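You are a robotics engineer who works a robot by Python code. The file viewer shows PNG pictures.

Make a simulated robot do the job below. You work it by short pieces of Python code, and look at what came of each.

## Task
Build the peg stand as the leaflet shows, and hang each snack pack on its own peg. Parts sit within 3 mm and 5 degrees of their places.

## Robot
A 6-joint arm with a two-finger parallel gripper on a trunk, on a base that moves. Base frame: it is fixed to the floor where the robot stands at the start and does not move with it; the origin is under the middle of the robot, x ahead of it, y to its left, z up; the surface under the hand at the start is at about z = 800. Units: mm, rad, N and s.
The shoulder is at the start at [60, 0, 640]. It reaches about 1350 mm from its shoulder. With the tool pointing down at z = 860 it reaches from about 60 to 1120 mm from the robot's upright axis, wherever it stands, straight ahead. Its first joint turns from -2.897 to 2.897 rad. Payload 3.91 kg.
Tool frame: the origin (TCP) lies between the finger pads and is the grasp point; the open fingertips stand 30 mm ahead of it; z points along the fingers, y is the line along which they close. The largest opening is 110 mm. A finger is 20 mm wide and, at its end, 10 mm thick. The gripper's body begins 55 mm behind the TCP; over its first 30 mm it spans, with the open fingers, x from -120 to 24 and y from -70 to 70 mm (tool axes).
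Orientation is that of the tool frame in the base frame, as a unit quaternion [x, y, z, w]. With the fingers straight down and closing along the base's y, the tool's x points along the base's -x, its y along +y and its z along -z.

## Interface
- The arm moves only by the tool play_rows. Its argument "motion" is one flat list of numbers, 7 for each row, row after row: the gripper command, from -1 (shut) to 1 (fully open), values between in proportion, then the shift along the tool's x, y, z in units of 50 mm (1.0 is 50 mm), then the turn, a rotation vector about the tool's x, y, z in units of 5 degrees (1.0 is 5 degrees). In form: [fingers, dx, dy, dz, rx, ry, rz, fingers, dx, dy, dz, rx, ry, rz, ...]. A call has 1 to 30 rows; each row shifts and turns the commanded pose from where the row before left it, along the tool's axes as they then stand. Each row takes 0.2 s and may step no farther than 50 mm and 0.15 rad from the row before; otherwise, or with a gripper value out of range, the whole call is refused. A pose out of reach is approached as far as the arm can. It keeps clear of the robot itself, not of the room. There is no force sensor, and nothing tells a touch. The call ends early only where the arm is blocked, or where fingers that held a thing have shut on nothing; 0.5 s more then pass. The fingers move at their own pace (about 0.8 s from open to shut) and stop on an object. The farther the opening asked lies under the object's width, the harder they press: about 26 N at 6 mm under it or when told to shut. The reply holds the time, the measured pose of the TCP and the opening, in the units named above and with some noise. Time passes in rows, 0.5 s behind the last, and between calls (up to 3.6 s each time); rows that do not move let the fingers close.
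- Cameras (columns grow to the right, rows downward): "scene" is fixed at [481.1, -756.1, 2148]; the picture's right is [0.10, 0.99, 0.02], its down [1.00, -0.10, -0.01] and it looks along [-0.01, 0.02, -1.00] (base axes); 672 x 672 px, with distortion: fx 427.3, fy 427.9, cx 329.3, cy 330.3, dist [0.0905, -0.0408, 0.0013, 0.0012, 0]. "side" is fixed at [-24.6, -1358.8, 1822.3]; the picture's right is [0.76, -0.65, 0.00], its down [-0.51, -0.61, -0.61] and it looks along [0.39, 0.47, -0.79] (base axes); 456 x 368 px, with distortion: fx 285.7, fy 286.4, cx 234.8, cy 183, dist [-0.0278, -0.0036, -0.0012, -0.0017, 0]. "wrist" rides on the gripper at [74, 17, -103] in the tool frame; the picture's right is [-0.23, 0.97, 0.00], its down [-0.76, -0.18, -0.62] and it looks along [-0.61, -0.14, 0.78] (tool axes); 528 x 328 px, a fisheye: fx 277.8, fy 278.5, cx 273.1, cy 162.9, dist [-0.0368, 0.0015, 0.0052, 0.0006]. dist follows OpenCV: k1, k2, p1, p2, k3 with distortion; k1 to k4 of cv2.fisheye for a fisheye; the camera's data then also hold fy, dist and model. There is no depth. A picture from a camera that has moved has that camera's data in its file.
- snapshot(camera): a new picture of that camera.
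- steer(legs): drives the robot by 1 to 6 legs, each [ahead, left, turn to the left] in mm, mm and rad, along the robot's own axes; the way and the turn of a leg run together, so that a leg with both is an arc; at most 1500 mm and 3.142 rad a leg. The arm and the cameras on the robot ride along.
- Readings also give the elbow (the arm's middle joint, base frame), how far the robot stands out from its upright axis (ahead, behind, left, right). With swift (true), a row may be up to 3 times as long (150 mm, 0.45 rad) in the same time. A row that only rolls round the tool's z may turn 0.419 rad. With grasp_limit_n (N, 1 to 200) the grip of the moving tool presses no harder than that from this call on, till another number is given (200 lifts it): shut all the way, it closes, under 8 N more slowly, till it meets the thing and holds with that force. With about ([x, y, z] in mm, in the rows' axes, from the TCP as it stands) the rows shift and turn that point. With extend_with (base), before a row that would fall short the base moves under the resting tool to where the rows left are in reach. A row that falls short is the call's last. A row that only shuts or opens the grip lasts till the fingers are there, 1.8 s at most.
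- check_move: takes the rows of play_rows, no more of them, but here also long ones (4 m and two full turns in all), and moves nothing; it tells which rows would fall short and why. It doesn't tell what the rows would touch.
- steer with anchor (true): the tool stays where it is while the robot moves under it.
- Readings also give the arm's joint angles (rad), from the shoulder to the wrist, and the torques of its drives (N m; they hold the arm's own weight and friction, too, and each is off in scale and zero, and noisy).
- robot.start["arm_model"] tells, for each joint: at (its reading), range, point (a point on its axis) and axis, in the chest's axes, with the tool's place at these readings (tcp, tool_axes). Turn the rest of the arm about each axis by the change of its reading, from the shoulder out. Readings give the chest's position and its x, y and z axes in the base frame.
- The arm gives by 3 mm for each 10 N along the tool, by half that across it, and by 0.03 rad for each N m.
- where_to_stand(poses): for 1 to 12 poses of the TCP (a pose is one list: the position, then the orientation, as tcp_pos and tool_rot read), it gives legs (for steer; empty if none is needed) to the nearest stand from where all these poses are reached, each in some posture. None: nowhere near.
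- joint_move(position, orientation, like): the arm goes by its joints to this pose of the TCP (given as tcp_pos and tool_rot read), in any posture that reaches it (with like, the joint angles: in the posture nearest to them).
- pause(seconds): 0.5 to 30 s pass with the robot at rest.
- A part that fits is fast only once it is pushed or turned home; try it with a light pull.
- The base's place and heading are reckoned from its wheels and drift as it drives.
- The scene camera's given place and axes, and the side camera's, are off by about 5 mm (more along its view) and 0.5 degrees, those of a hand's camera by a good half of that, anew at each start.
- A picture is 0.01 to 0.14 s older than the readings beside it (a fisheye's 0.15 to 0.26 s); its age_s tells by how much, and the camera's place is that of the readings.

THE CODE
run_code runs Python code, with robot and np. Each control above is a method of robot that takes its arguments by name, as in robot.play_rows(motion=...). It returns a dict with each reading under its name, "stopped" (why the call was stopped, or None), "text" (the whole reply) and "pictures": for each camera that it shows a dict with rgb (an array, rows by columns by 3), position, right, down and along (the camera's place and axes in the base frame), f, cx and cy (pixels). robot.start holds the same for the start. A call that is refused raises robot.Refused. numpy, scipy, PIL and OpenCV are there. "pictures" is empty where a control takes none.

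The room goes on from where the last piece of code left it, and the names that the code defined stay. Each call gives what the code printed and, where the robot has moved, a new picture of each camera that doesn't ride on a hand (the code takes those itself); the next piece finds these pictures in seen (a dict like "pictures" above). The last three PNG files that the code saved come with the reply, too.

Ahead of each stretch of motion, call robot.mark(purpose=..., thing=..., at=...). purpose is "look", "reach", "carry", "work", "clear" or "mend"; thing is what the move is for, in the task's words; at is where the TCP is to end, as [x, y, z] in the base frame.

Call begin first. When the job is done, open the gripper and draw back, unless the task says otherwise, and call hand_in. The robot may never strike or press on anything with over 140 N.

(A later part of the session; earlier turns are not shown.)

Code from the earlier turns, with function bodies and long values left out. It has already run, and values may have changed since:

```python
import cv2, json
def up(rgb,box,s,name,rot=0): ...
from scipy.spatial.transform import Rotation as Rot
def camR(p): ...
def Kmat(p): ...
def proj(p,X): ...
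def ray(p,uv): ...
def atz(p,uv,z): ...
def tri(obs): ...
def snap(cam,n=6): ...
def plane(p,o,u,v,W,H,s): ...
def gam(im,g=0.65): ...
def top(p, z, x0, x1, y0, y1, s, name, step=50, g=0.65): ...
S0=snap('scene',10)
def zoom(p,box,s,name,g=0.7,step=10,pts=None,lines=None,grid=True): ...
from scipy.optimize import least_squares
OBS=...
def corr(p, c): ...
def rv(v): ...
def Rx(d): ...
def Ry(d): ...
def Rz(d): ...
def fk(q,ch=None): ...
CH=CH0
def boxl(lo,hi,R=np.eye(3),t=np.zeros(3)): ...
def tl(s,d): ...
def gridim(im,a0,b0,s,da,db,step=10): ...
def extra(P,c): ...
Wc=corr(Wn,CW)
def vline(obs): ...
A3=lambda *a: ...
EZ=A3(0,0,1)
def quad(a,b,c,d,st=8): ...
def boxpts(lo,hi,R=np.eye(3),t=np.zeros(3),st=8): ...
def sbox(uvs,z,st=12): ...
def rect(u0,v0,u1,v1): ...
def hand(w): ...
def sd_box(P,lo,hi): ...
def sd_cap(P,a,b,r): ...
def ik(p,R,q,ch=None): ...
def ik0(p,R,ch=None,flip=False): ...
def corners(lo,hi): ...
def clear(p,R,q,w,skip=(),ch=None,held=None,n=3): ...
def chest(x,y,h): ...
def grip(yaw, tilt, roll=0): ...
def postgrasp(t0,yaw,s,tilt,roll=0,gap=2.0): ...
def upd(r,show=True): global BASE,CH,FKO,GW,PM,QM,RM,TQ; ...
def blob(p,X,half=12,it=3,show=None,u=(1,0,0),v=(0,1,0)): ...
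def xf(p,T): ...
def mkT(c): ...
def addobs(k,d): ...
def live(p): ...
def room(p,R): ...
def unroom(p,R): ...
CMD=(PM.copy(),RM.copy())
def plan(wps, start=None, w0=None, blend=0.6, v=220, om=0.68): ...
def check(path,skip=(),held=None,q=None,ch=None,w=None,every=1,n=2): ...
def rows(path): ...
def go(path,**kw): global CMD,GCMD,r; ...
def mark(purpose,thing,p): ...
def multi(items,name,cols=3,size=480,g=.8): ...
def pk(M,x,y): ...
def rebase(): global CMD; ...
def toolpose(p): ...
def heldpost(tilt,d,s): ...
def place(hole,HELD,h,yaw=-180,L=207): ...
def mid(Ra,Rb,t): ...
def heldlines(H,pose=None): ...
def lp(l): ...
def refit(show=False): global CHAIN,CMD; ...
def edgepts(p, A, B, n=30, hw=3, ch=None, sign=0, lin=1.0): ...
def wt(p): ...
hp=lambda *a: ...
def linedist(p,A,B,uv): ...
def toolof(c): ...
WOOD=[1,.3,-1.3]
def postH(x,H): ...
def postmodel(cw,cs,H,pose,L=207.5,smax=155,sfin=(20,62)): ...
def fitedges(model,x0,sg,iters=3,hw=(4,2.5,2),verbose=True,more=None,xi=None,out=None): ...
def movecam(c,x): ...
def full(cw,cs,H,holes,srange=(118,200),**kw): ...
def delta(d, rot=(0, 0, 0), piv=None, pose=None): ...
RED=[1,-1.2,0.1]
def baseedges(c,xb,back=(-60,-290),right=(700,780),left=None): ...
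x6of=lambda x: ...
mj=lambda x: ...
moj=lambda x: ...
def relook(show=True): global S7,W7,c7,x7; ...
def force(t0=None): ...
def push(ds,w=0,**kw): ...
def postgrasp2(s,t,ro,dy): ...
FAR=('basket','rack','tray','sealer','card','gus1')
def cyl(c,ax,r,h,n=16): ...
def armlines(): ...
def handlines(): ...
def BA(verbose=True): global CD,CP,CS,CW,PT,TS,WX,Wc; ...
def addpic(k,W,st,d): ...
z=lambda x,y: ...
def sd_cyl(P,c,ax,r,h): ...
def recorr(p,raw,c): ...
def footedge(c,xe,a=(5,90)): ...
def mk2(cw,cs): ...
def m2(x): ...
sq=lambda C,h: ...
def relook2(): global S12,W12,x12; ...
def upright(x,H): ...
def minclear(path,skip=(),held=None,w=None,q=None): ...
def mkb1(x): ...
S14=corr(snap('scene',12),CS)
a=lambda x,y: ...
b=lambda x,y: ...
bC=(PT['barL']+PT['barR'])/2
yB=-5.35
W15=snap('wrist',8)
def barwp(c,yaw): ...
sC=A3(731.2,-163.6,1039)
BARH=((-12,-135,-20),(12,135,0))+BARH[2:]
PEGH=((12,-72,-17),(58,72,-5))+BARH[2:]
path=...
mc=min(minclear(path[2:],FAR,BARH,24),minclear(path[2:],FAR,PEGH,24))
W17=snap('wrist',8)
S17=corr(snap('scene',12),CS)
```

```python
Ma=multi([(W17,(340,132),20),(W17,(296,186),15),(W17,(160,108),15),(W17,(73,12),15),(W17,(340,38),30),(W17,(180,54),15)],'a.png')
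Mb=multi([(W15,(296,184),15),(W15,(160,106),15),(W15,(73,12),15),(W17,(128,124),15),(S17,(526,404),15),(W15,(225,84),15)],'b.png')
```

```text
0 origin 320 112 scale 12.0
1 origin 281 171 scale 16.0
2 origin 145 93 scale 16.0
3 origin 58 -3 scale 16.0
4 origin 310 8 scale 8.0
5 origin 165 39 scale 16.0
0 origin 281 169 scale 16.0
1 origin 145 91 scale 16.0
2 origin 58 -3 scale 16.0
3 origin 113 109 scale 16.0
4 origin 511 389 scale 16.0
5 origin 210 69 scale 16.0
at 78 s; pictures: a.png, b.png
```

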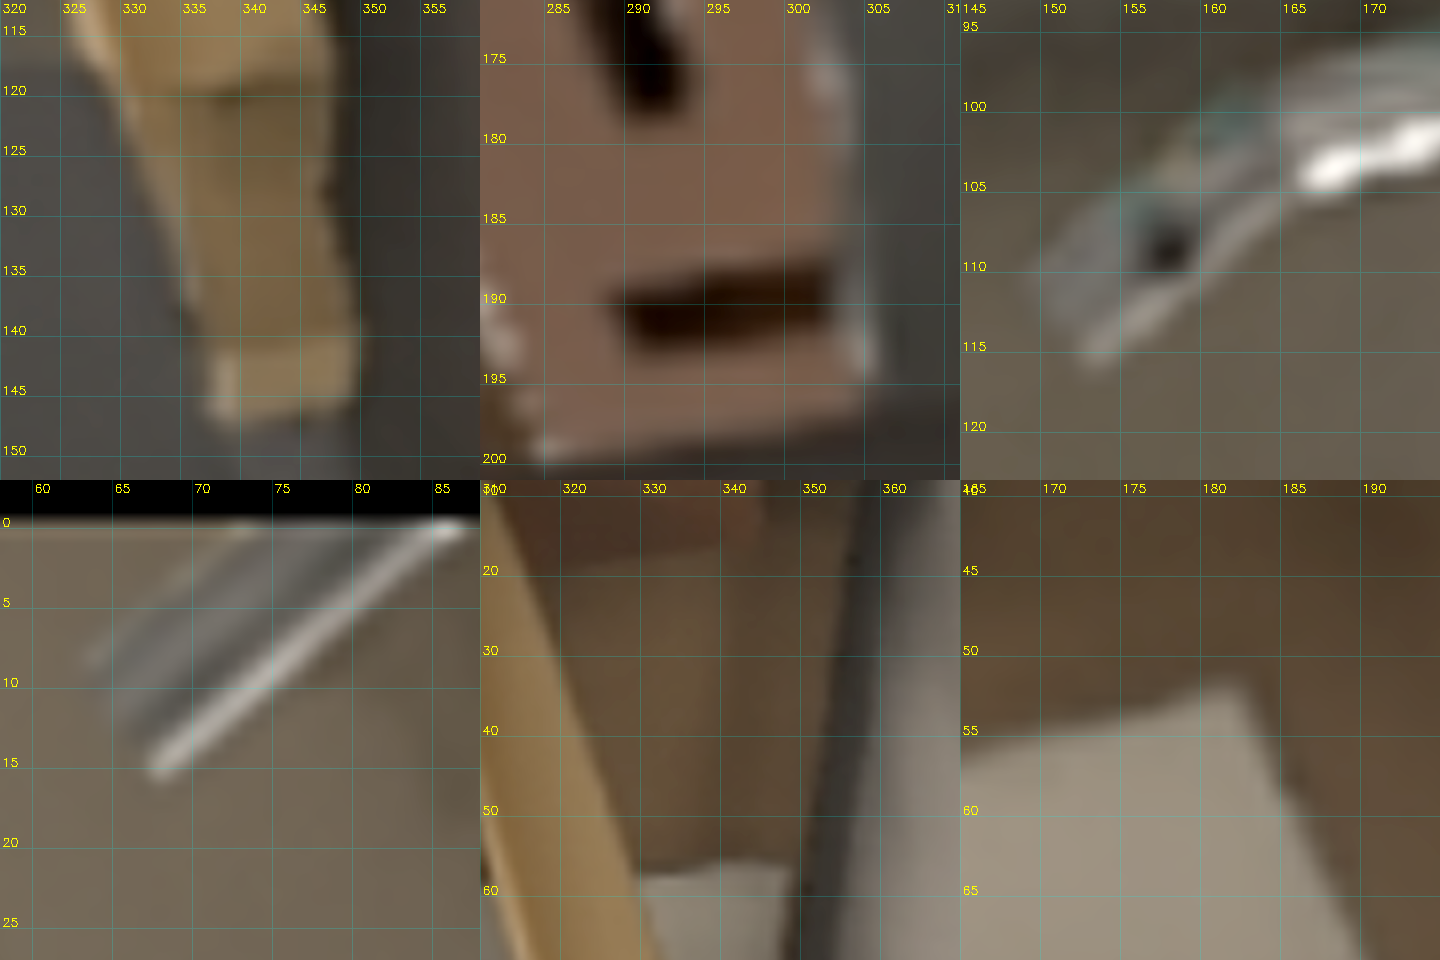

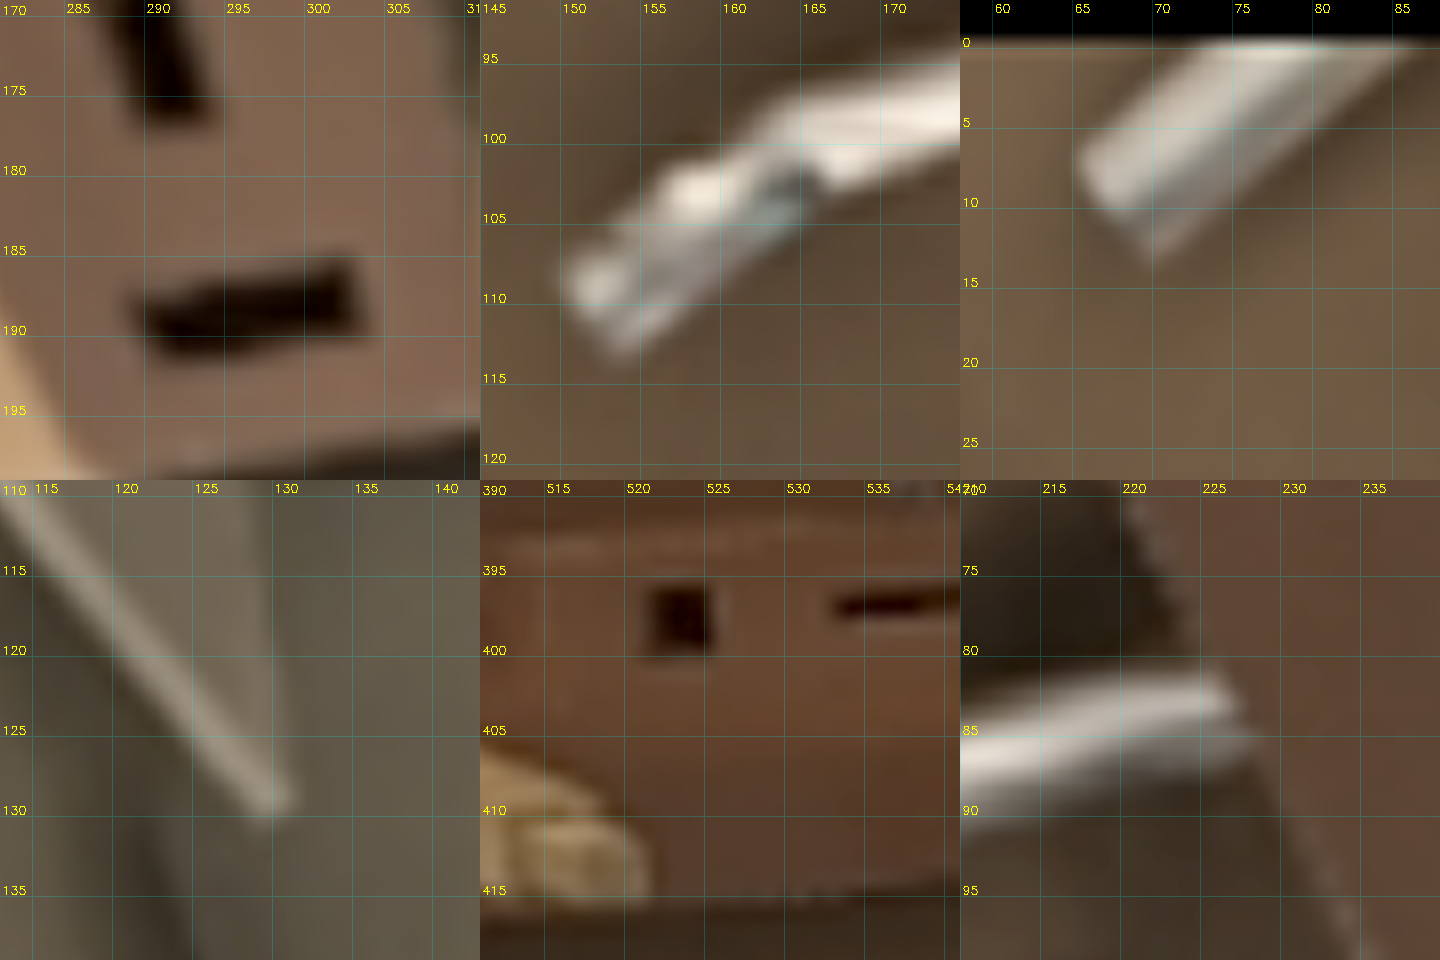

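```python
a=lambda x,y:pk(Ma,x,y);b=lambda x,y:pk(Mb,x,y)
addpic('W15',W15,1,{'barL':b(248,312),'slotL':b(172,130),'tipM':b(585,319),'tipR':b(1110,210)})
addpic('W17',W17,1,{'tenR':a(284,378),'HFl':a(1245,685),'PFl':a(792,863),'Ytr':b(275,822),'Bbr':a(762,540)})
OBS['tipR']['S']=(493,363.7)
BA(['holeL','holeR','tenR','barL','barR','tipL','tipM','tipR','slotL','slotR','HFl','PFl','Ytr','Bbr'])
bC=(PT['barL']+PT['barR'])/2;zt=np.mean([PT[k][2] for k in('barL','slotL','slotR')]);v=PT['barL']-PT['barR'];yB=-np.degrees(np.arctan2(v[0],v[1]))
bO=PT['barL']-Rz(yB)@A3(0,114.8,0)
BM={k:Rz(yB).T@(PT[k]-bO) for k in('barL','barR','tipL','tipM','tipR','slotL','slotR','pegL','pegM')};print(BM)
uvb={'barL':a(731,306),'slotL':a(654,120),'tipM':a(1058,326),'tipR':a(118,720)}
uvs=blob(S17,atz(S17,(523.4,397.8),1071),8)[0]
def barfit(c,S,uvs,extra_more=None):
    def pp(x):
        cc=movecam(c,x[6:12]);p,R=toolof(cc);return cc,R@BARH[2]@rv(np.radians(x[3:6])),p+R@(BARH[3]+BARH[2]@x[:3])
    def model(x):
        cc,R,o=pp(x);P=lambda *a:o+R@A3(*a);h=x[12];s=x[13]
        return [(cc,P(h,-55,0),P(h,-15,0),20,RED,.8),(cc,P(s,-58,0),P(s,70,0),30,None,.5),(cc,P(-s,-58,0),P(-s,10,0),30,None,.5)]
    def more(x):
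        cc,R,o=pp(x)
        r=[(proj(cc,o+R@BM[k])-uv)/(.25 if k=='barL' else .6) for k,uv in uvb.items()]+[(proj(CP['S'],o+R@BM['barL'])-uvs)/.15]
        return np.concatenate(r+[extra_more(cc)])
    def out(x):
        cc,R,o=pp(x);return np.r_[o+R@A3(0,114.8,-20),o+R@A3(0,-114.8,-20),np.degrees(Rot.from_matrix(R@Rz(180).T).as_rotvec())]
    x=fitedges(model,[0]*12+[12,1.4],[1,2,2,.7,.4,.4,1.5,1.5,1.5,.15,.15,.15,.3,.3],more=more,out=out,hw=(2.5,2,2))
    return x,out(x),pp(x)
xb,ob,(cc,Rb_,ob_)=barfit(CP['W17'],S17,uvs,lambda cc:np.concatenate([(proj(cc,PT[k])-OBS[k]['W17'])/s for k,s in(('tenR',.2),('HFl',.5),('PFl',.5),('Bbr',.7))]))
print('tenon L on its ray at the right one\'s height',atz(CP['S'],OBS['tenL']['S'],PT['tenR'][2]),atz(CP['S'],OBS['tenR']['S'],PT['tenR'][2]))
S14=recorr(S14,S0,CS)
for hn in('holeL','holeR'):
    def mdl(x):
        P=upright(x,PT[hn]+A3(x[3],0,0));g=x[2]
        return [(S14,P(g,-g,10),P(g,-g,70 if hn=='holeL' else 175),25,None,.3),(S14,P(-g,g,10),P(-g,g,50 if hn=='holeL' else 175),25,None,.3)]+([(S14,P(g,-g,100),P(g,-g,180),25,WOOD,.5),(S14,P(-g,g,85),P(-g,g,180),25,WOOD,.5)] if hn=='holeL' else [])
    fitedges(mdl,[0,0,7.7,0],[.01,1,.3,1],out=lambda x:upright(x,PT[hn]+A3(x[3],0,0))(0,0,207.5))
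```

```text
W [-0.22 -0.07 -0.31] [1.02 2.71 2.48] sd [0.12 0.1  0.09] [0.41 0.45 0.45]
stand 1 [-0.03  0.07 -2.2 ] [-29.2   -8.78   0.7 ] [0.   1.06 1.02 0.65]
[('W13', [0.0, -0.0, 0.0], [-0.4, -0.6, 0.1]), ('W14', [-0.0, -0.0, 0.0], [-0.6, 0.0, -0.6]), ('W15', [0.0, -0.0, 0.0], [0.4, -0.2, 0.4]), ('W17', [0.1, -0.1, -0.1], [-0.2, -0.1, -0.3])]
HFl [ 537.9 -321.6  803.2] sd [1.1 1.1 1.8] {'S': [-0.0, 0.2], 'W0': [-0.0, 0.0], 'W1': [-0.0, -0.0], 'W17': [-0.1, -0.0]}
Ytr [ 502.2 -287.2  966.3] sd [1.  0.9 1.3] {'S': [-0.2, -0.4], 'W0': [0.1, 0.2], 'W17': [0.0, 0.0]}
holeR [ 731.1 -278.6  831.6] sd [1.2 1.1 1.2] {'S': [0.1, -0.0], 'D': [0.1, 0.1], 'W0': [-0.1, -0.1], 'W1': [0.1, 0.2], 'W5': [-0.0, 0.1], 'W8': [-0.0, -0.0]}
holeL [730.5 -49.1 831.5] sd [1.4 1.3 1.7] {'S': [0.1, -0.0], 'W0': [-0.1, 0.1], 'W5': [-0.0, 0.1]}
tipR [ 624.  -242.2  811.4] sd [1.5 1.1 1.8] {'S': [0.1, -0.3], 'W0': [0.5, -0.1], 'W1': [0.0, 0.5], 'W15': [-0.1, -0.2]}
Bbr [ 786.6 -299.   830.8] sd [1.2 1.2 1.3] {'S': [0.0, -0.1], 'W0': [-0.1, -0.4], 'W1': [1.0, -0.2], 'W8': [-0.6, 0.3], 'W5': [-0.1, 0.0], 'W13': [0.3, -0.0], 'W17': [-0.1, -0.5]}
barR [ 563.5 -281.7  819.5] sd [1.3 1.  3.5] {'W0': [0.0, 0.0], 'W1': [-0.1, -0.1], 'S': [0.0, 0.2]}
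barL [584.6 -53.3 819.7] sd [1.2 1.3 1.2] {'W0': [-0.1, -0.1], 'W1': [-0.0, -0.2], 'S': [-0.1, -0.1], 'W13': [0.1, -0.1], 'W14': [0.1, 0.1], 'W15': [-0.1, 0.0]}
PFl [ 798.9 -405.9  803.6] sd [1.5 1.5 1.6] {'W8': [-0.0, -0.2], 'W5': [0.2, -0.1], 'W1': [0.3, 0.5], 'W17': [-0.2, -0.0]}
tenR [ 731.9 -278.7 1038.2] sd [1.1 1.3 1.1] {'W13': [-0.2, -0.1], 'S': [-0.4, -0.3], 'D': [0.4, -0.5], 'W17': [0.1, 0.2]}
tipL [ 637.2 -103.2  811.4] sd [1.3 1.3 1.5] {'W13': [0.2, 0.0], 'W14': [0.2, -0.1], 'W0': [0.1, 0.4], 'W1': [0.2, -0.1]}
tipM [ 630.9 -172.3  811.2] sd [1.2 1.1 1.3] {'W13': [0.6, 0.1], 'W14': [-0.0, -0.5], 'W0': [0.2, 0.6], 'W1': [0.1, 0.4], 'W15': [0.5, 0.2]}
slotL [582.5 -77.5 819.7] sd [1.2 1.3 1.3] {'W13': [-0.2, 0.1], 'W14': [-0.2, 0.4], 'W0': [-0.1, 0.2], 'W1': [-0.4, -0.3], 'W15': [0.0, -0.2]}
slotR [ 565.9 -257.4  820.1] sd [1.1 1.1 1.9] {'W13': [-0.2, -0.1], 'W0': [-0.0, 0.2], 'W1': [-0.2, -0.1]}
{'barL': array([  0. , 114.8,   0. ]), 'barR': array([   0.  , -114.49,   -0.12]), 'tipL': array([56.89, 70.02, -8.29]), 'tipM': array([57.05,  0.55, -8.42]), 'tipR': array([ 56.58, -69.63,  -8.29]), 'slotL': array([ 0.06, 90.55,  0.07]), 'slotR': array([  0.14, -90.13,   0.38]), 'pegL': array([ 12.59,  71.5 , -13.98]), 'pegM': array([ 12.79,   0.04, -11.2 ])}
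x [ 0.24  0.44  1.22 -0.29 -0.19 -0.27 -0.17  0.93  0.64 -0.02 -0.01  0.   11.64  1.85] 
sd [0.1  0.28 0.45 0.24 0.38 0.07 0.31 0.4  0.32 0.1  0.09 0.13 0.12 0.03]
res [(-0.31, 1.06), (0.02, 0.33), (-0.0, 0.54)] [-0.58 -0.36  0.61  0.31  1.24  0.7  -0.09 -1.11 -0.09  1.43  0.56  0.04  0.37  0.12 -0.44  0.1  -0.19 -0.36]
out [ 687.18 -279.17 1051.81  686.12  -49.57 1052.41    0.15    0.39    0.27] sd [0.25 0.31 0.28 0.64 0.31 1.03 0.26 0.39 0.15]
tenon L on its ray at the right one's height [ 730.66  -49.93 1038.22] [ 732.77 -277.91 1038.22]
x [ 0.    0.11  7.58 -0.92] 
sd [0.01 0.15 0.1  0.21]
res [(-0.02, 0.05), (0.05, 0.06), (0.08, 0.06), (-0.16, 0.22)] 
out [ 729.94  -49.1  1039.  ] sd [0.4  0.04 0.  ]
x [0.   0.14 7.83 0.55] 
sd [0.01 0.17 0.09 0.31]
res [(0.01, 0.07), (-0.0, 0.06)] 
out [ 732.13 -278.64 1039.11] sd [0.36 0.04 0.  ]
at 78 s; pictures: none, as the robot has not moved
```

```python
tR=A3(731.95,-278.7,1038.2);tL=A3(730.3,-49.2,1038.2)
def barerr(o):
    eR=tR-o[:3];eL=tL-o[3:6];return (eR+eL)/2,A3(np.degrees((eL[2]-eR[2])/229.6),0,np.degrees((eR[0]-eL[0])/229.6))
d,ro=barerr(ob);print(d,ro)
BP=BARH[3]+BARH[2]@A3(0,0,-20)
p,R=delta(d+2.5*EZ,ro+A3(0,-.2,0),BP)
c17=cc
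go(plan([(p+A3(-4,0,7),R,0,110),(p,R,0,40)],blend=.4))
W18=snap('wrist',8);S18=corr(snap('scene',12),CS);D18=corr(snap('side',10),CD)
zoom(live(W18),(0,0,528,250),2.8,'a.png',step=20,pts=[PT[k] for k in('tenR','HFl','Ytr','Bbr','PFl','PLbl','HLtl')],grid=False)
zoom(S18,(480,370,640,440),9,'b.png',grid=False)
c18=live(W18)
Ma=multi([(W18,proj(c18,PT[k]),15) for k in('HFl','Ytr','Bbr','PFl','PLbl')]+[(D18,(196,62),20)],'c.png')
```

```text
[ 44.48   0.42 -13.91] [-0.15  0.    0.15]
t 79.0 room [ 732.1 -180.4 1074.8] err [ 0.6  0.9 -0.1] [ 0.13 -0.15  0.06] w 23.3 tq [  2.36 -23.08   0.53 -27.95   0.13  -0.59   0.08] None ["joints allow a turn about the tool's z of: [2.269, -3.491]"]
0 origin 142 50 scale 16.0
1 origin 88 131 scale 16.0
2 origin 298 9 scale 16.0
3 origin 308 49 scale 16.0
4 origin 195 66 scale 16.0
5 origin 176 42 scale 12.0
at 79 s; pictures: scene, side, a.png, b.png, c.png
```

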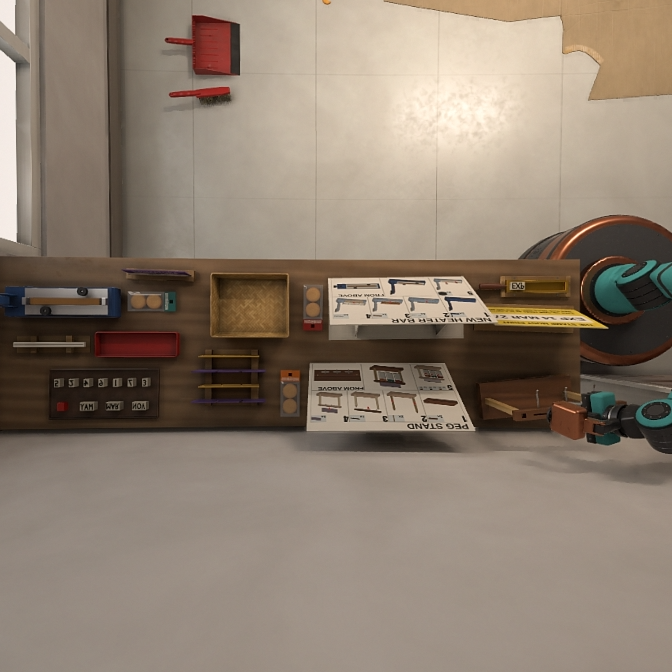

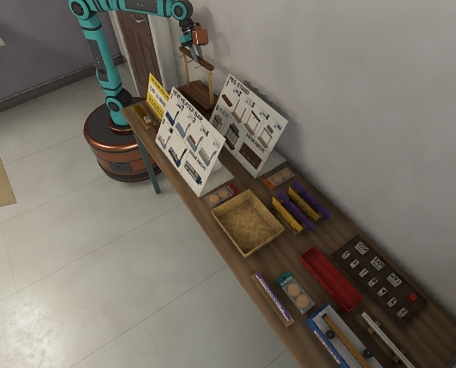

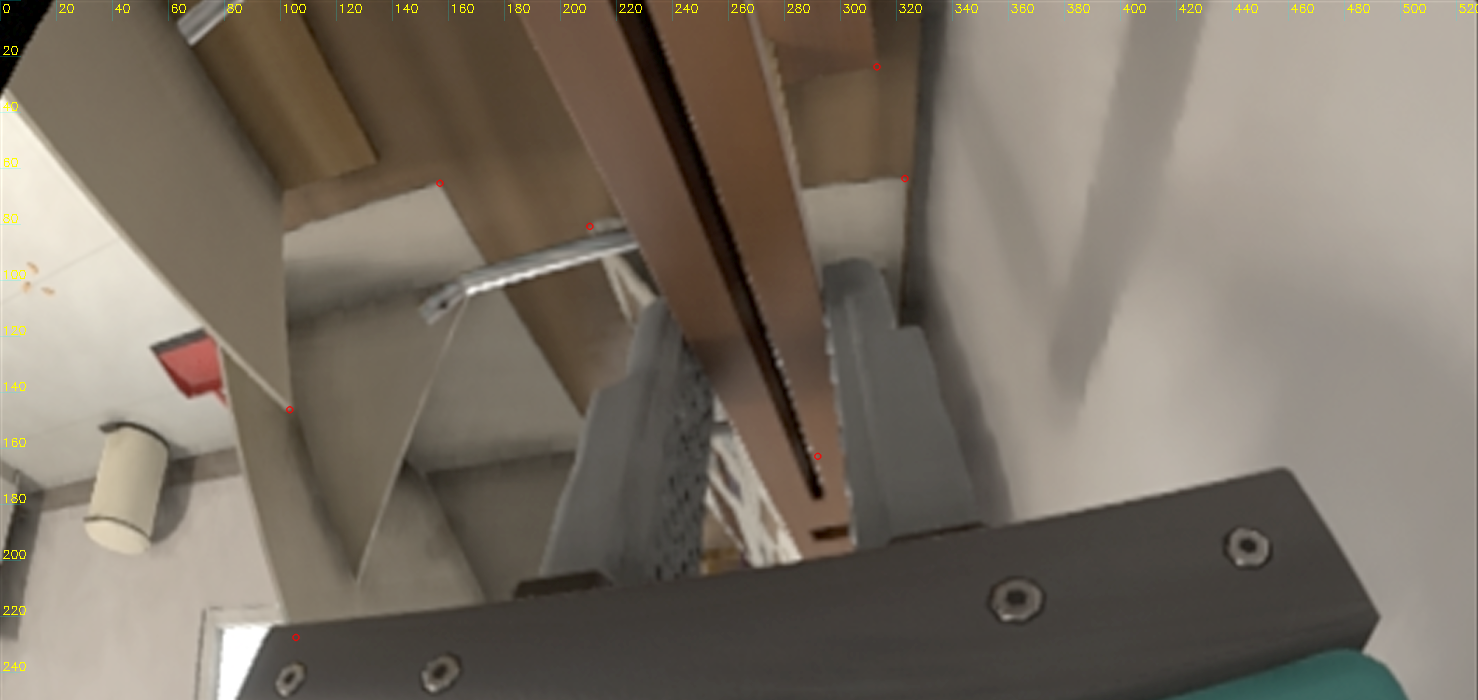

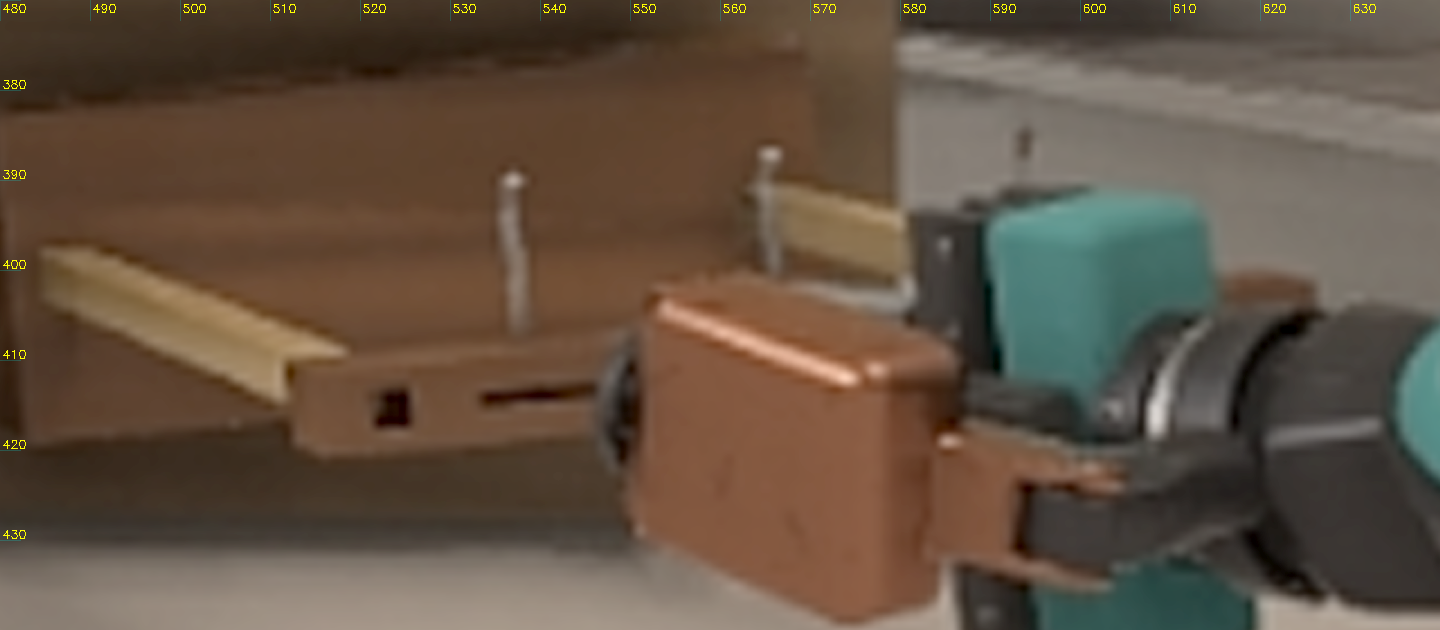

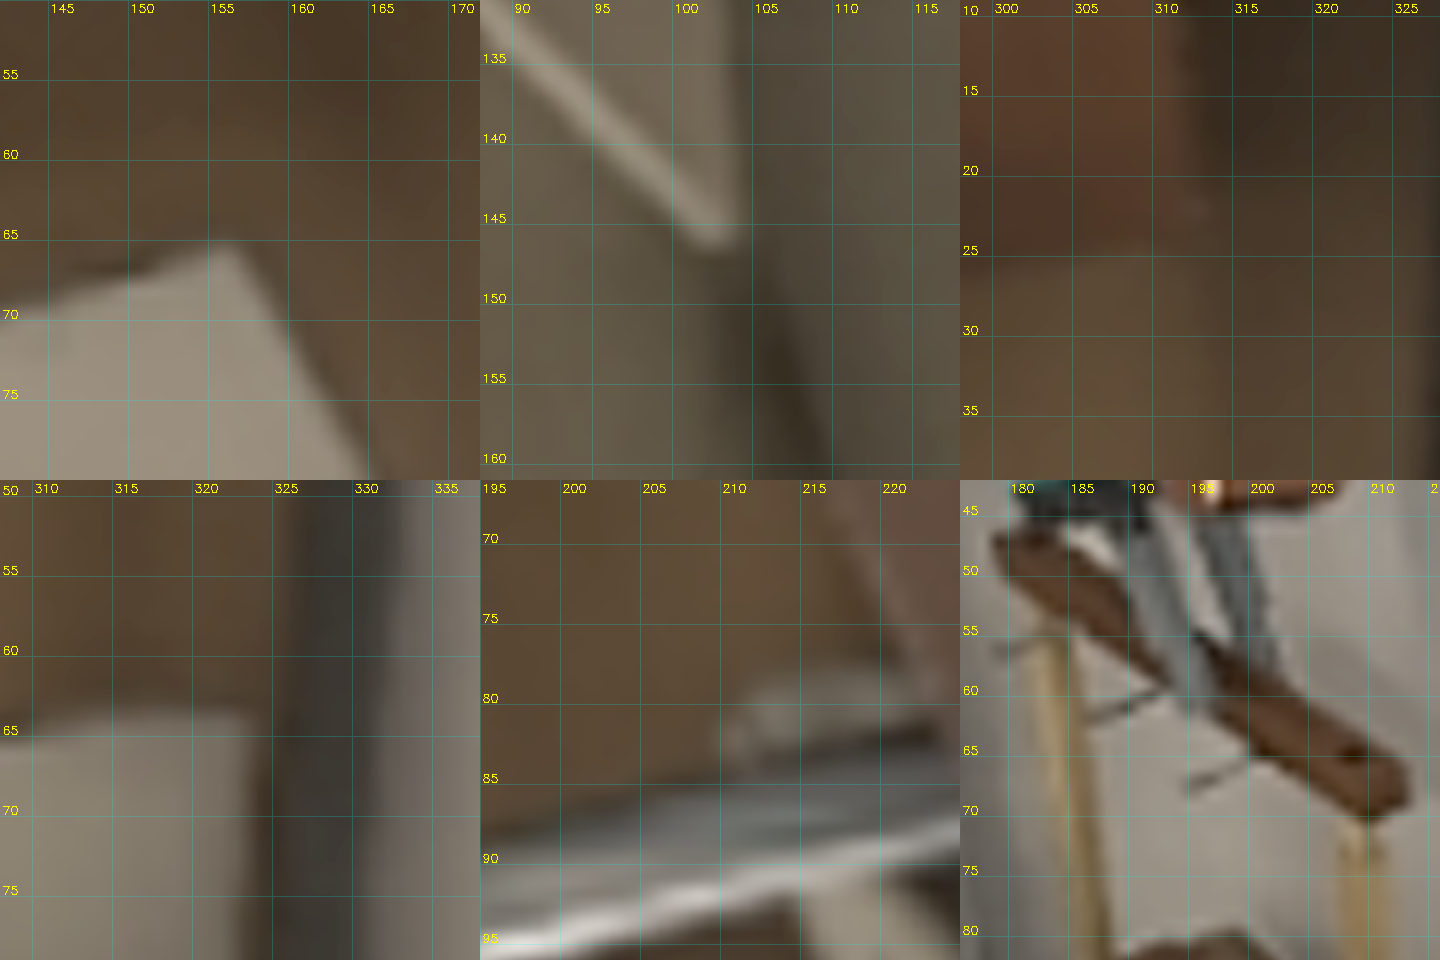

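```python
def match(ca,cb,X,n=None,px=9,search=4):
    # where the patch round X of picture a lies in picture b
    X=np.array(X,float);d=X-ca['position'];r=np.linalg.norm(d);n=d/r if n is None else np.array(n,float)
    u=np.cross(n,ca['down']);u/=np.linalg.norm(u);v=np.cross(n,u);mm=r/ca['f'];s=5/mm;h=px*mm;H=(px+search)*mm
    A=plane(ca,X-h*u-h*v,u,v,2*h+1e-3,2*h+1e-3,s);B=plane(cb,X-H*u-H*v,u,v,2*H+1e-3,2*H+1e-3,s)
    m=cv2.matchTemplate(B,A,cv2.TM_CCOEFF_NORMED);j,i=np.unravel_index(m.argmax(),m.shape)
    return proj(cb,X+u*(i/s-(H-h))+v*(j/s-(H-h))),float(m.max())
ys=np.cross(PT['Ytl']-PT['Ytr'],A3(54,-5,160));ys/=np.linalg.norm(ys)
fb=atz(c17,(52,166),0)
FE=[(PT['HFl'],EZ,.25),(PT['PFl'],EZ,.3),(atz(c17,(160,44),808),EZ,.35),(PT['Ytr'],ys,.3),(atz(c17,(16,94),0),EZ,.3),(atz(c17,(45,187),280),None,.4),(atz(c17,(66,118),15),EZ,.3)]
def relfit(c,S,hint):
    mt=[match(c17,c,X,n) for X,n,s in FE];print([round(m[1],2) for m in mt])
    uvs=blob(S,hint,8)[0]
    Hb=(BARH[2]@rv(np.radians(xb[3:6])),BARH[3]+BARH[2]@xb[:3])
    def pp(x):
        cc=movecam(c,x);p,R=toolof(cc);return cc,R@Hb[0],p+R@Hb[1]
    def f(x):
        cc,R,o=pp(x)
        return np.concatenate([x/A3(1,1,1,.15,.15,.15),(proj(CP['S'],o+R@BM['barL'])-uvs)/.15]+[(proj(cc,F[0])-m[0])/F[2] for F,m in zip(FE,mt) if m[1]>.8])
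    s=least_squares(f,np.zeros(6),loss='soft_l1');print(s.x,s.fun[6:]);cc,R,o=pp(s.x)
    return np.r_[o+R@A3(0,114.8,-20),o+R@A3(0,-114.8,-20)]
o18=relfit(c18,S18,tR+22.5*EZ);print(o18[:3]-tR,o18[3:]-tL,barerr(o18))
```

```text
[1.0, 0.99, 0.98, 0.96, 0.96, 0.99, 1.0]
[-0.32 -0.8  -0.57  0.02  0.02 -0.19] [ 0.44  0.03 -0.1  -0.36  0.09  0.05  0.38  0.22 -0.33  0.05  0.21 -0.12  0.02 -0.44 -0.62  0.63]
[ 0.03 -0.24  3.89] [ 1.32 -0.14  4.63] (array([-0.68,  0.19, -4.26]), array([-0.19,  0.  ,  0.32]))
at 79 s; pictures: none, as the robot has not moved
```

```python
d,ro=barerr(o18)
mark('work','peg bar',room(*CMD)[0]-24*EZ)
TQ0=TQ.copy()
p,R=delta(A3(d[0],d[1],-1),ro,BP)
go([(p,R,0),(p-2*EZ,R,0),(p-4.5*EZ,R,0),(p-7*EZ,R,0)]);print(force())
def relook3():
    global W19,S19,o19
    W19=snap('wrist',8);S19=corr(snap('scene',12),CS);c=live(W19);p,R=room(PM,RM)
    o19=relfit(c,S19,p+R@(BARH[3]+BARH[2]@A3(0,114.8,1)));print('R',o19[:3]-tR,'L',o19[3:]-tL)
    Hb=(BARH[2]@rv(np.radians(xb[3:6])),BARH[3]+BARH[2]@xb[:3])
    print('in-hand shift px',[(match(wt(W18),wt(W19),Hb[1]+Hb[0]@BM[k],px=5,search=7)[0]-proj(Wc,Hb[1]+Hb[0]@BM[k])).round(1) for k in('barL','slotL','tipM')])
    zoom(c,(0,0,400,230),3,'a.png',step=20,grid=False);zoom(S19,(480,370,640,440),8,'b.png',grid=False)
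relook3()
```

```text
t 80.1 room [ 732.6 -180.5 1067.5] err [1.6 0.5 0.5] [ 0.15 -0.16 -0.34] w 23.3 tq [  1.96 -23.15   0.64 -27.92   0.17  -0.56   0.11] None ["joints allow a turn about the tool's z of: [2.269, -3.491]"]
[-0.33 -0.43 -0.02]
[0.99, 0.98, 0.96, 0.95, 0.98, 0.99, 1.0]
[-1.62 -0.6   0.79  0.12  0.01 -0.17] [ 0.54 -0.1  -0.05 -0.17  0.26  0.08 -0.44 -0.03 -0.46  0.47 -0.43 -0.22  0.14 -0.56  0.4   0.2 ]
R [-0.93 -0.28 -3.92] L [ 0.24 -0.18 -3.23]
in-hand shift px [array([0., 0.]), array([0., 0.]), array([ 0. , -0.2])]
at 80 s; pictures: scene, side, a.png, b.png
```

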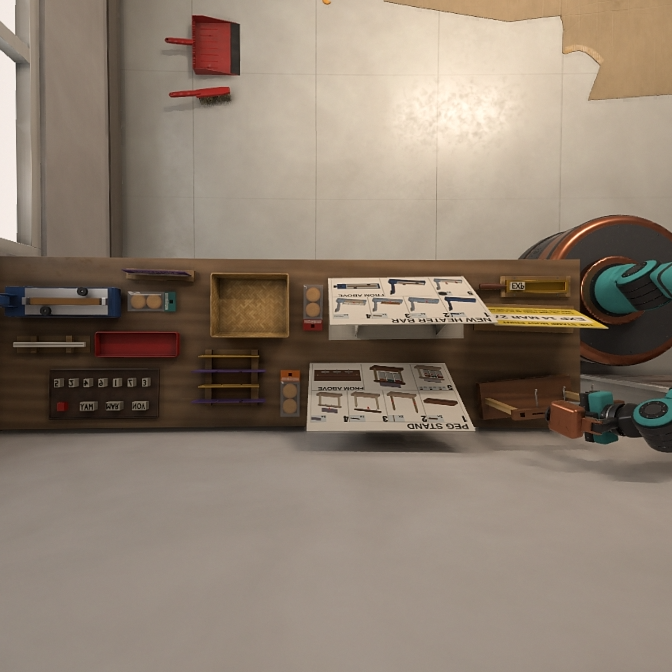

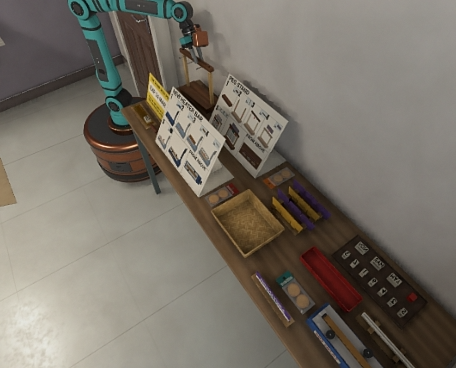

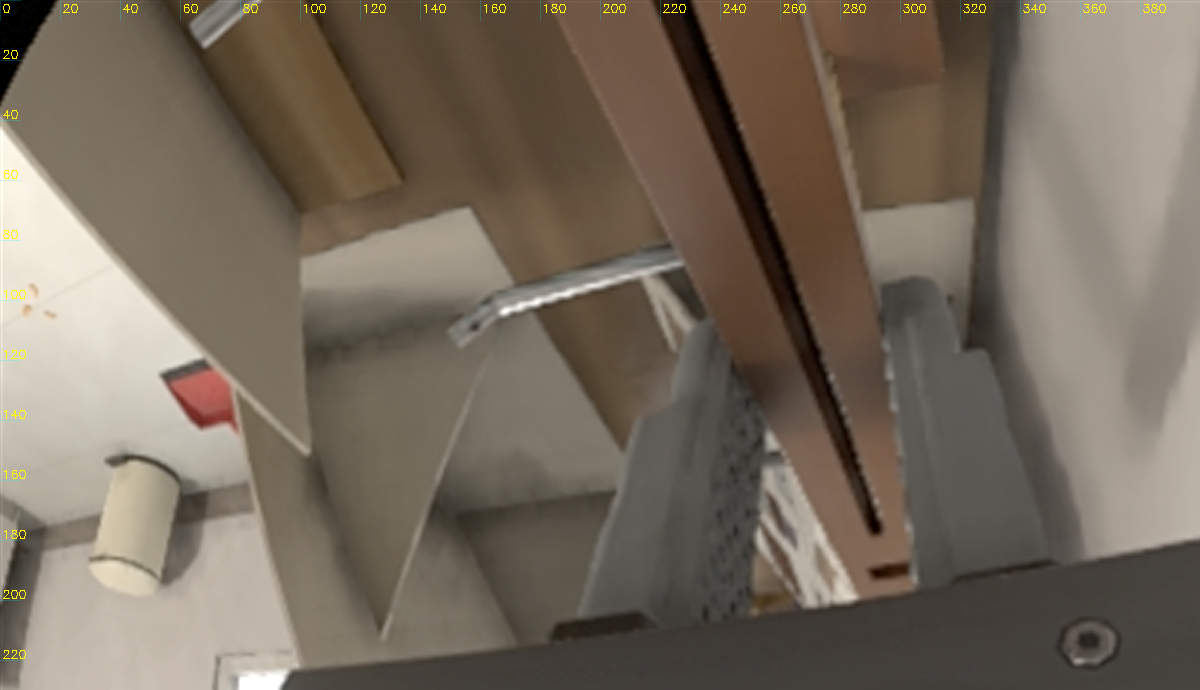

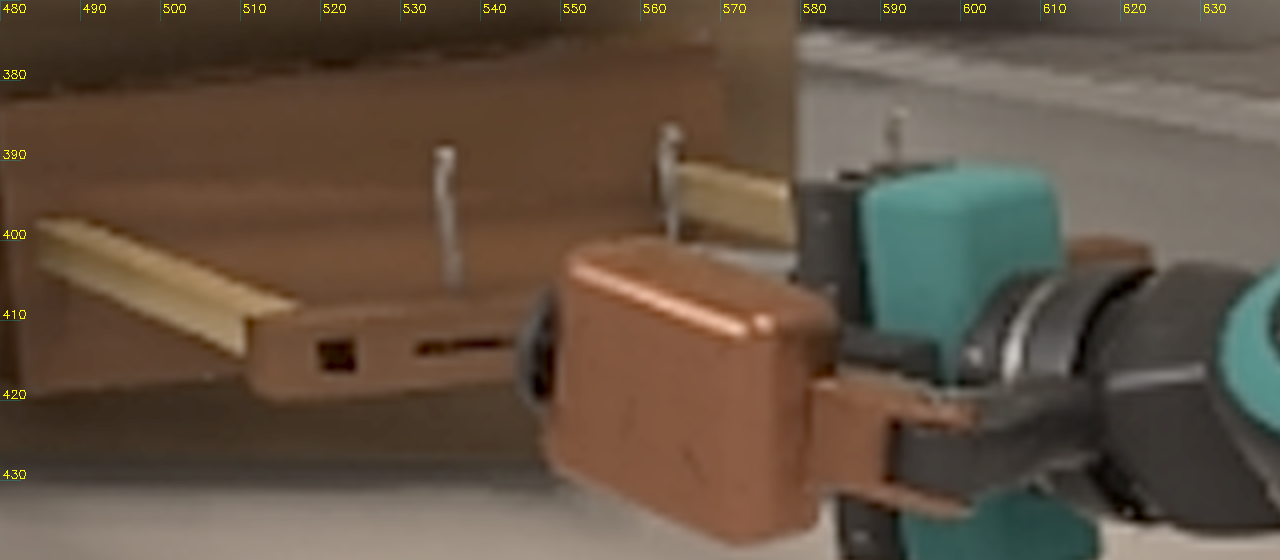

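```python
push([(.3,0,-3),(.3,0,-8),(.3,0,-13),(.3,0,-17),(.3,0,-20)])
try: relook3()
except Exception as e: print(e)
```

```text
t 81.5 room [ 730.4 -179.9 1052.4] err [-0.9  1.1  5.4] [-0.19 -0.03  0.21] w 23.3 tq [  1.79 -15.32   0.63 -19.76   0.52   0.1    0.13] None ["joints allow a turn about the tool's z of: [2.269, -3.665]"]
force on hand [-0.6  0.4 12.5]
[1.0, 0.99, 0.98, 0.9, 0.93, 0.98, 0.61]
[-1.33  0.27  0.26  0.04 -0.05 -0.11] [-12.72  17.29   1.23  -0.77  -1.43   0.26   0.09   0.84   2.94   0.24  -2.38   0.1    0.11  -1.08]
R [ -0.55   2.01 -18.5 ] L [ -1.24   2.09 -19.58]
in-hand shift px [array([-0.4, -5.6]), array([0., 0.]), array([-0.2,  0.2])]
at 81 s; pictures: scene, side, a.png, b.png
```

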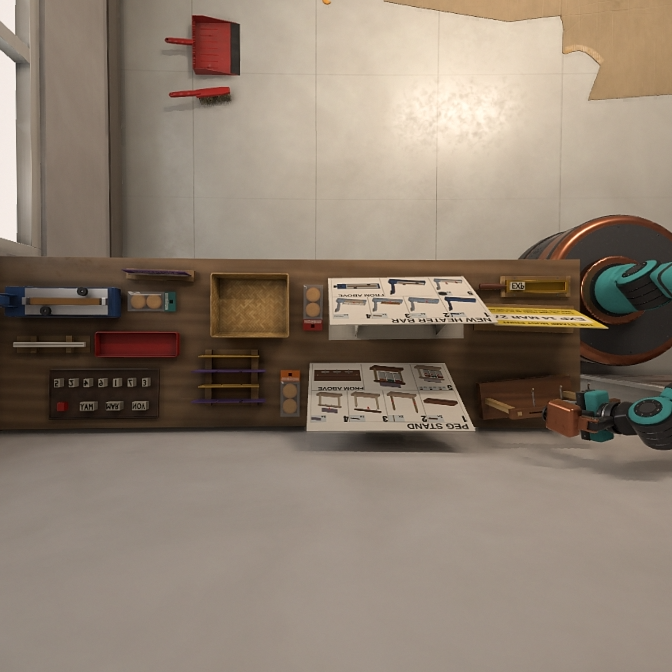

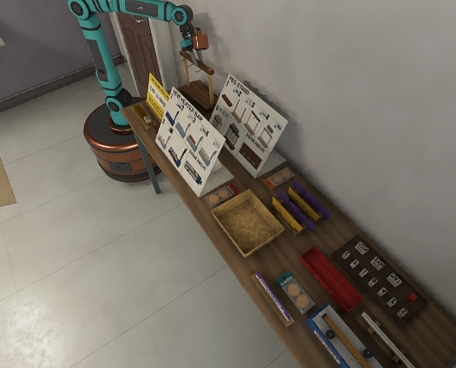

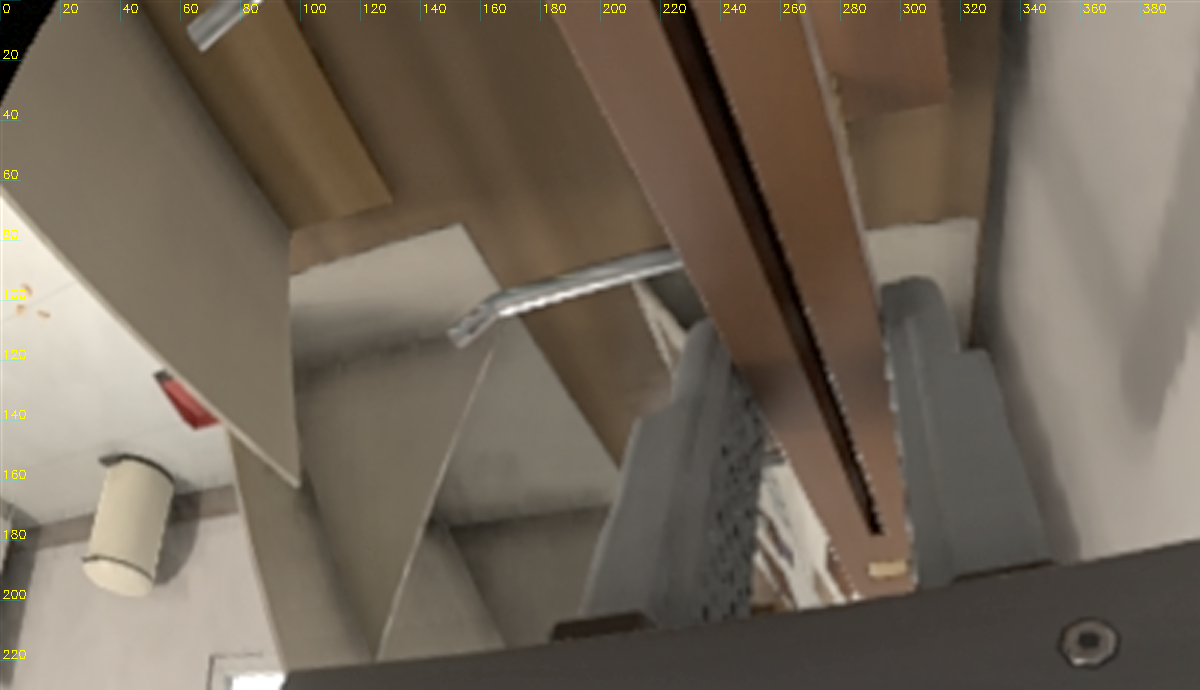

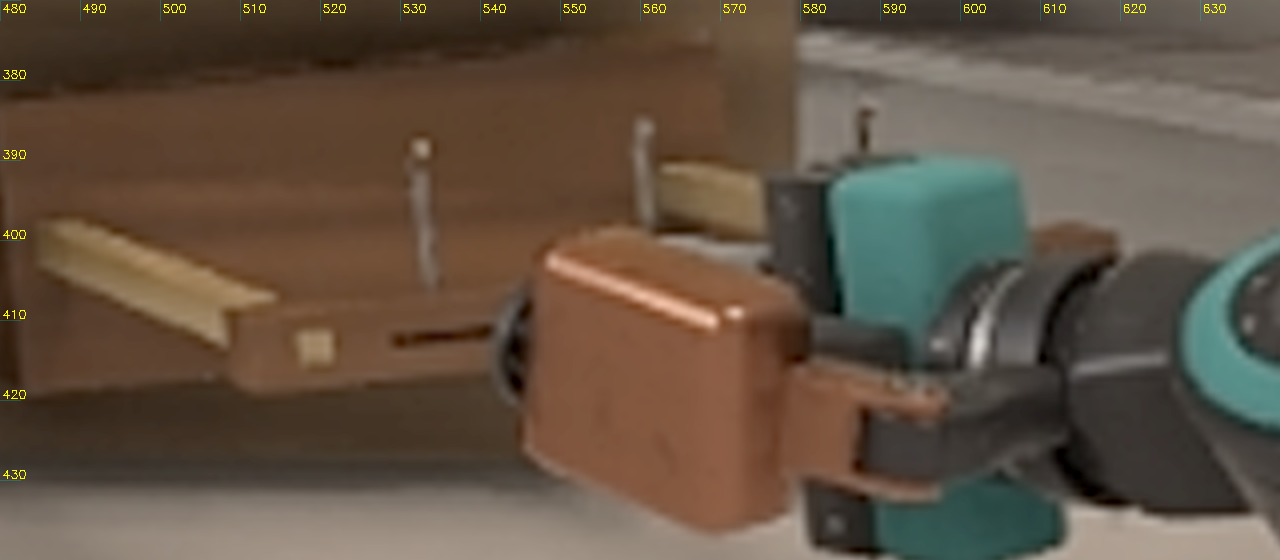

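```python
push([-2.5,-2.5,3,7.5])
push([-3,-5,-2.5])
Sx=CP['S']
top(Sx,810,200,420,-1380,-1100,5,'a.png',step=20)
top(Sx,810,280,760,-980,-700,2.8,'b.png',step=20)
top(CP['D'],810,200,420,-1380,-1100,5,'c.png',step=20)
print({k:PT[k] for k in('oh','oc1','oc2','rc1','rc2','gh','gc1','gc2','cardL','cardR','HLtr','HLbr','PLtr','PLbr')},room(CH[0],CH[1]))
```

```text
t 82.9 room [ 730.6 -180.4 1055.1] err [-0.7  0.5  0.6] [-0.2   0.14  0.26] w 23.3 tq [  2.13 -23.04   0.42 -28.38   0.02  -0.56   0.18] None ["joints allow a turn about the tool's z of: [2.269, -3.665]"]
force on hand [-0.2  0.1 -0.4]
t 83.8 room [ 732.8 -180.4 1051.4] err [ 1.5  0.6 -0.6] [-0.52  0.15  0.26] w 23.3 tq [  1.63 -22.01   0.59 -26.38   0.19  -0.44   0.19] None ["joints allow a turn about the tool's z of: [2.269, -3.665]"]
force on hand [-0.5 -0.7  2.1]
{'oh': array([ 598.15, -868.84,  804.35]), 'oc1': array([ 648.49, -874.34,  810.79]), 'oc2': array([ 694.58, -879.11,  807.54]), 'rc1': array([ 404.84, -780.19,  809.6 ]), 'rc2': array([ 357.58, -774.73,  808.98]), 'gh': array([  339.54, -1209.53,   806.41]), 'gc1': array([  334.39, -1260.26,   808.07]), 'gc2': array([  329.76, -1306.64,   805.73]), 'cardL': array([  264.27, -1140.65,   866.25]), 'cardR': array([  242.2 , -1319.94,   864.98]), 'HLtr': array([ 461.99, -737.21, 1064.15]), 'HLbr': array([ 311.52, -724.47,  807.9 ]), 'PLtr': array([ 719.21, -820.63, 1064.65]), 'PLbr': array([ 568.61, -805.42,  806.75])} (array([424.27, 365.74, 639.15]), array([[ 0.01,  1.  ,  0.  ],
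       [-1.  ,  0.01, -0.  ],
       [-0.  , -0.  ,  1.  ]]))
at 84 s; pictures: scene, side, a.png, b.png, c.png
```

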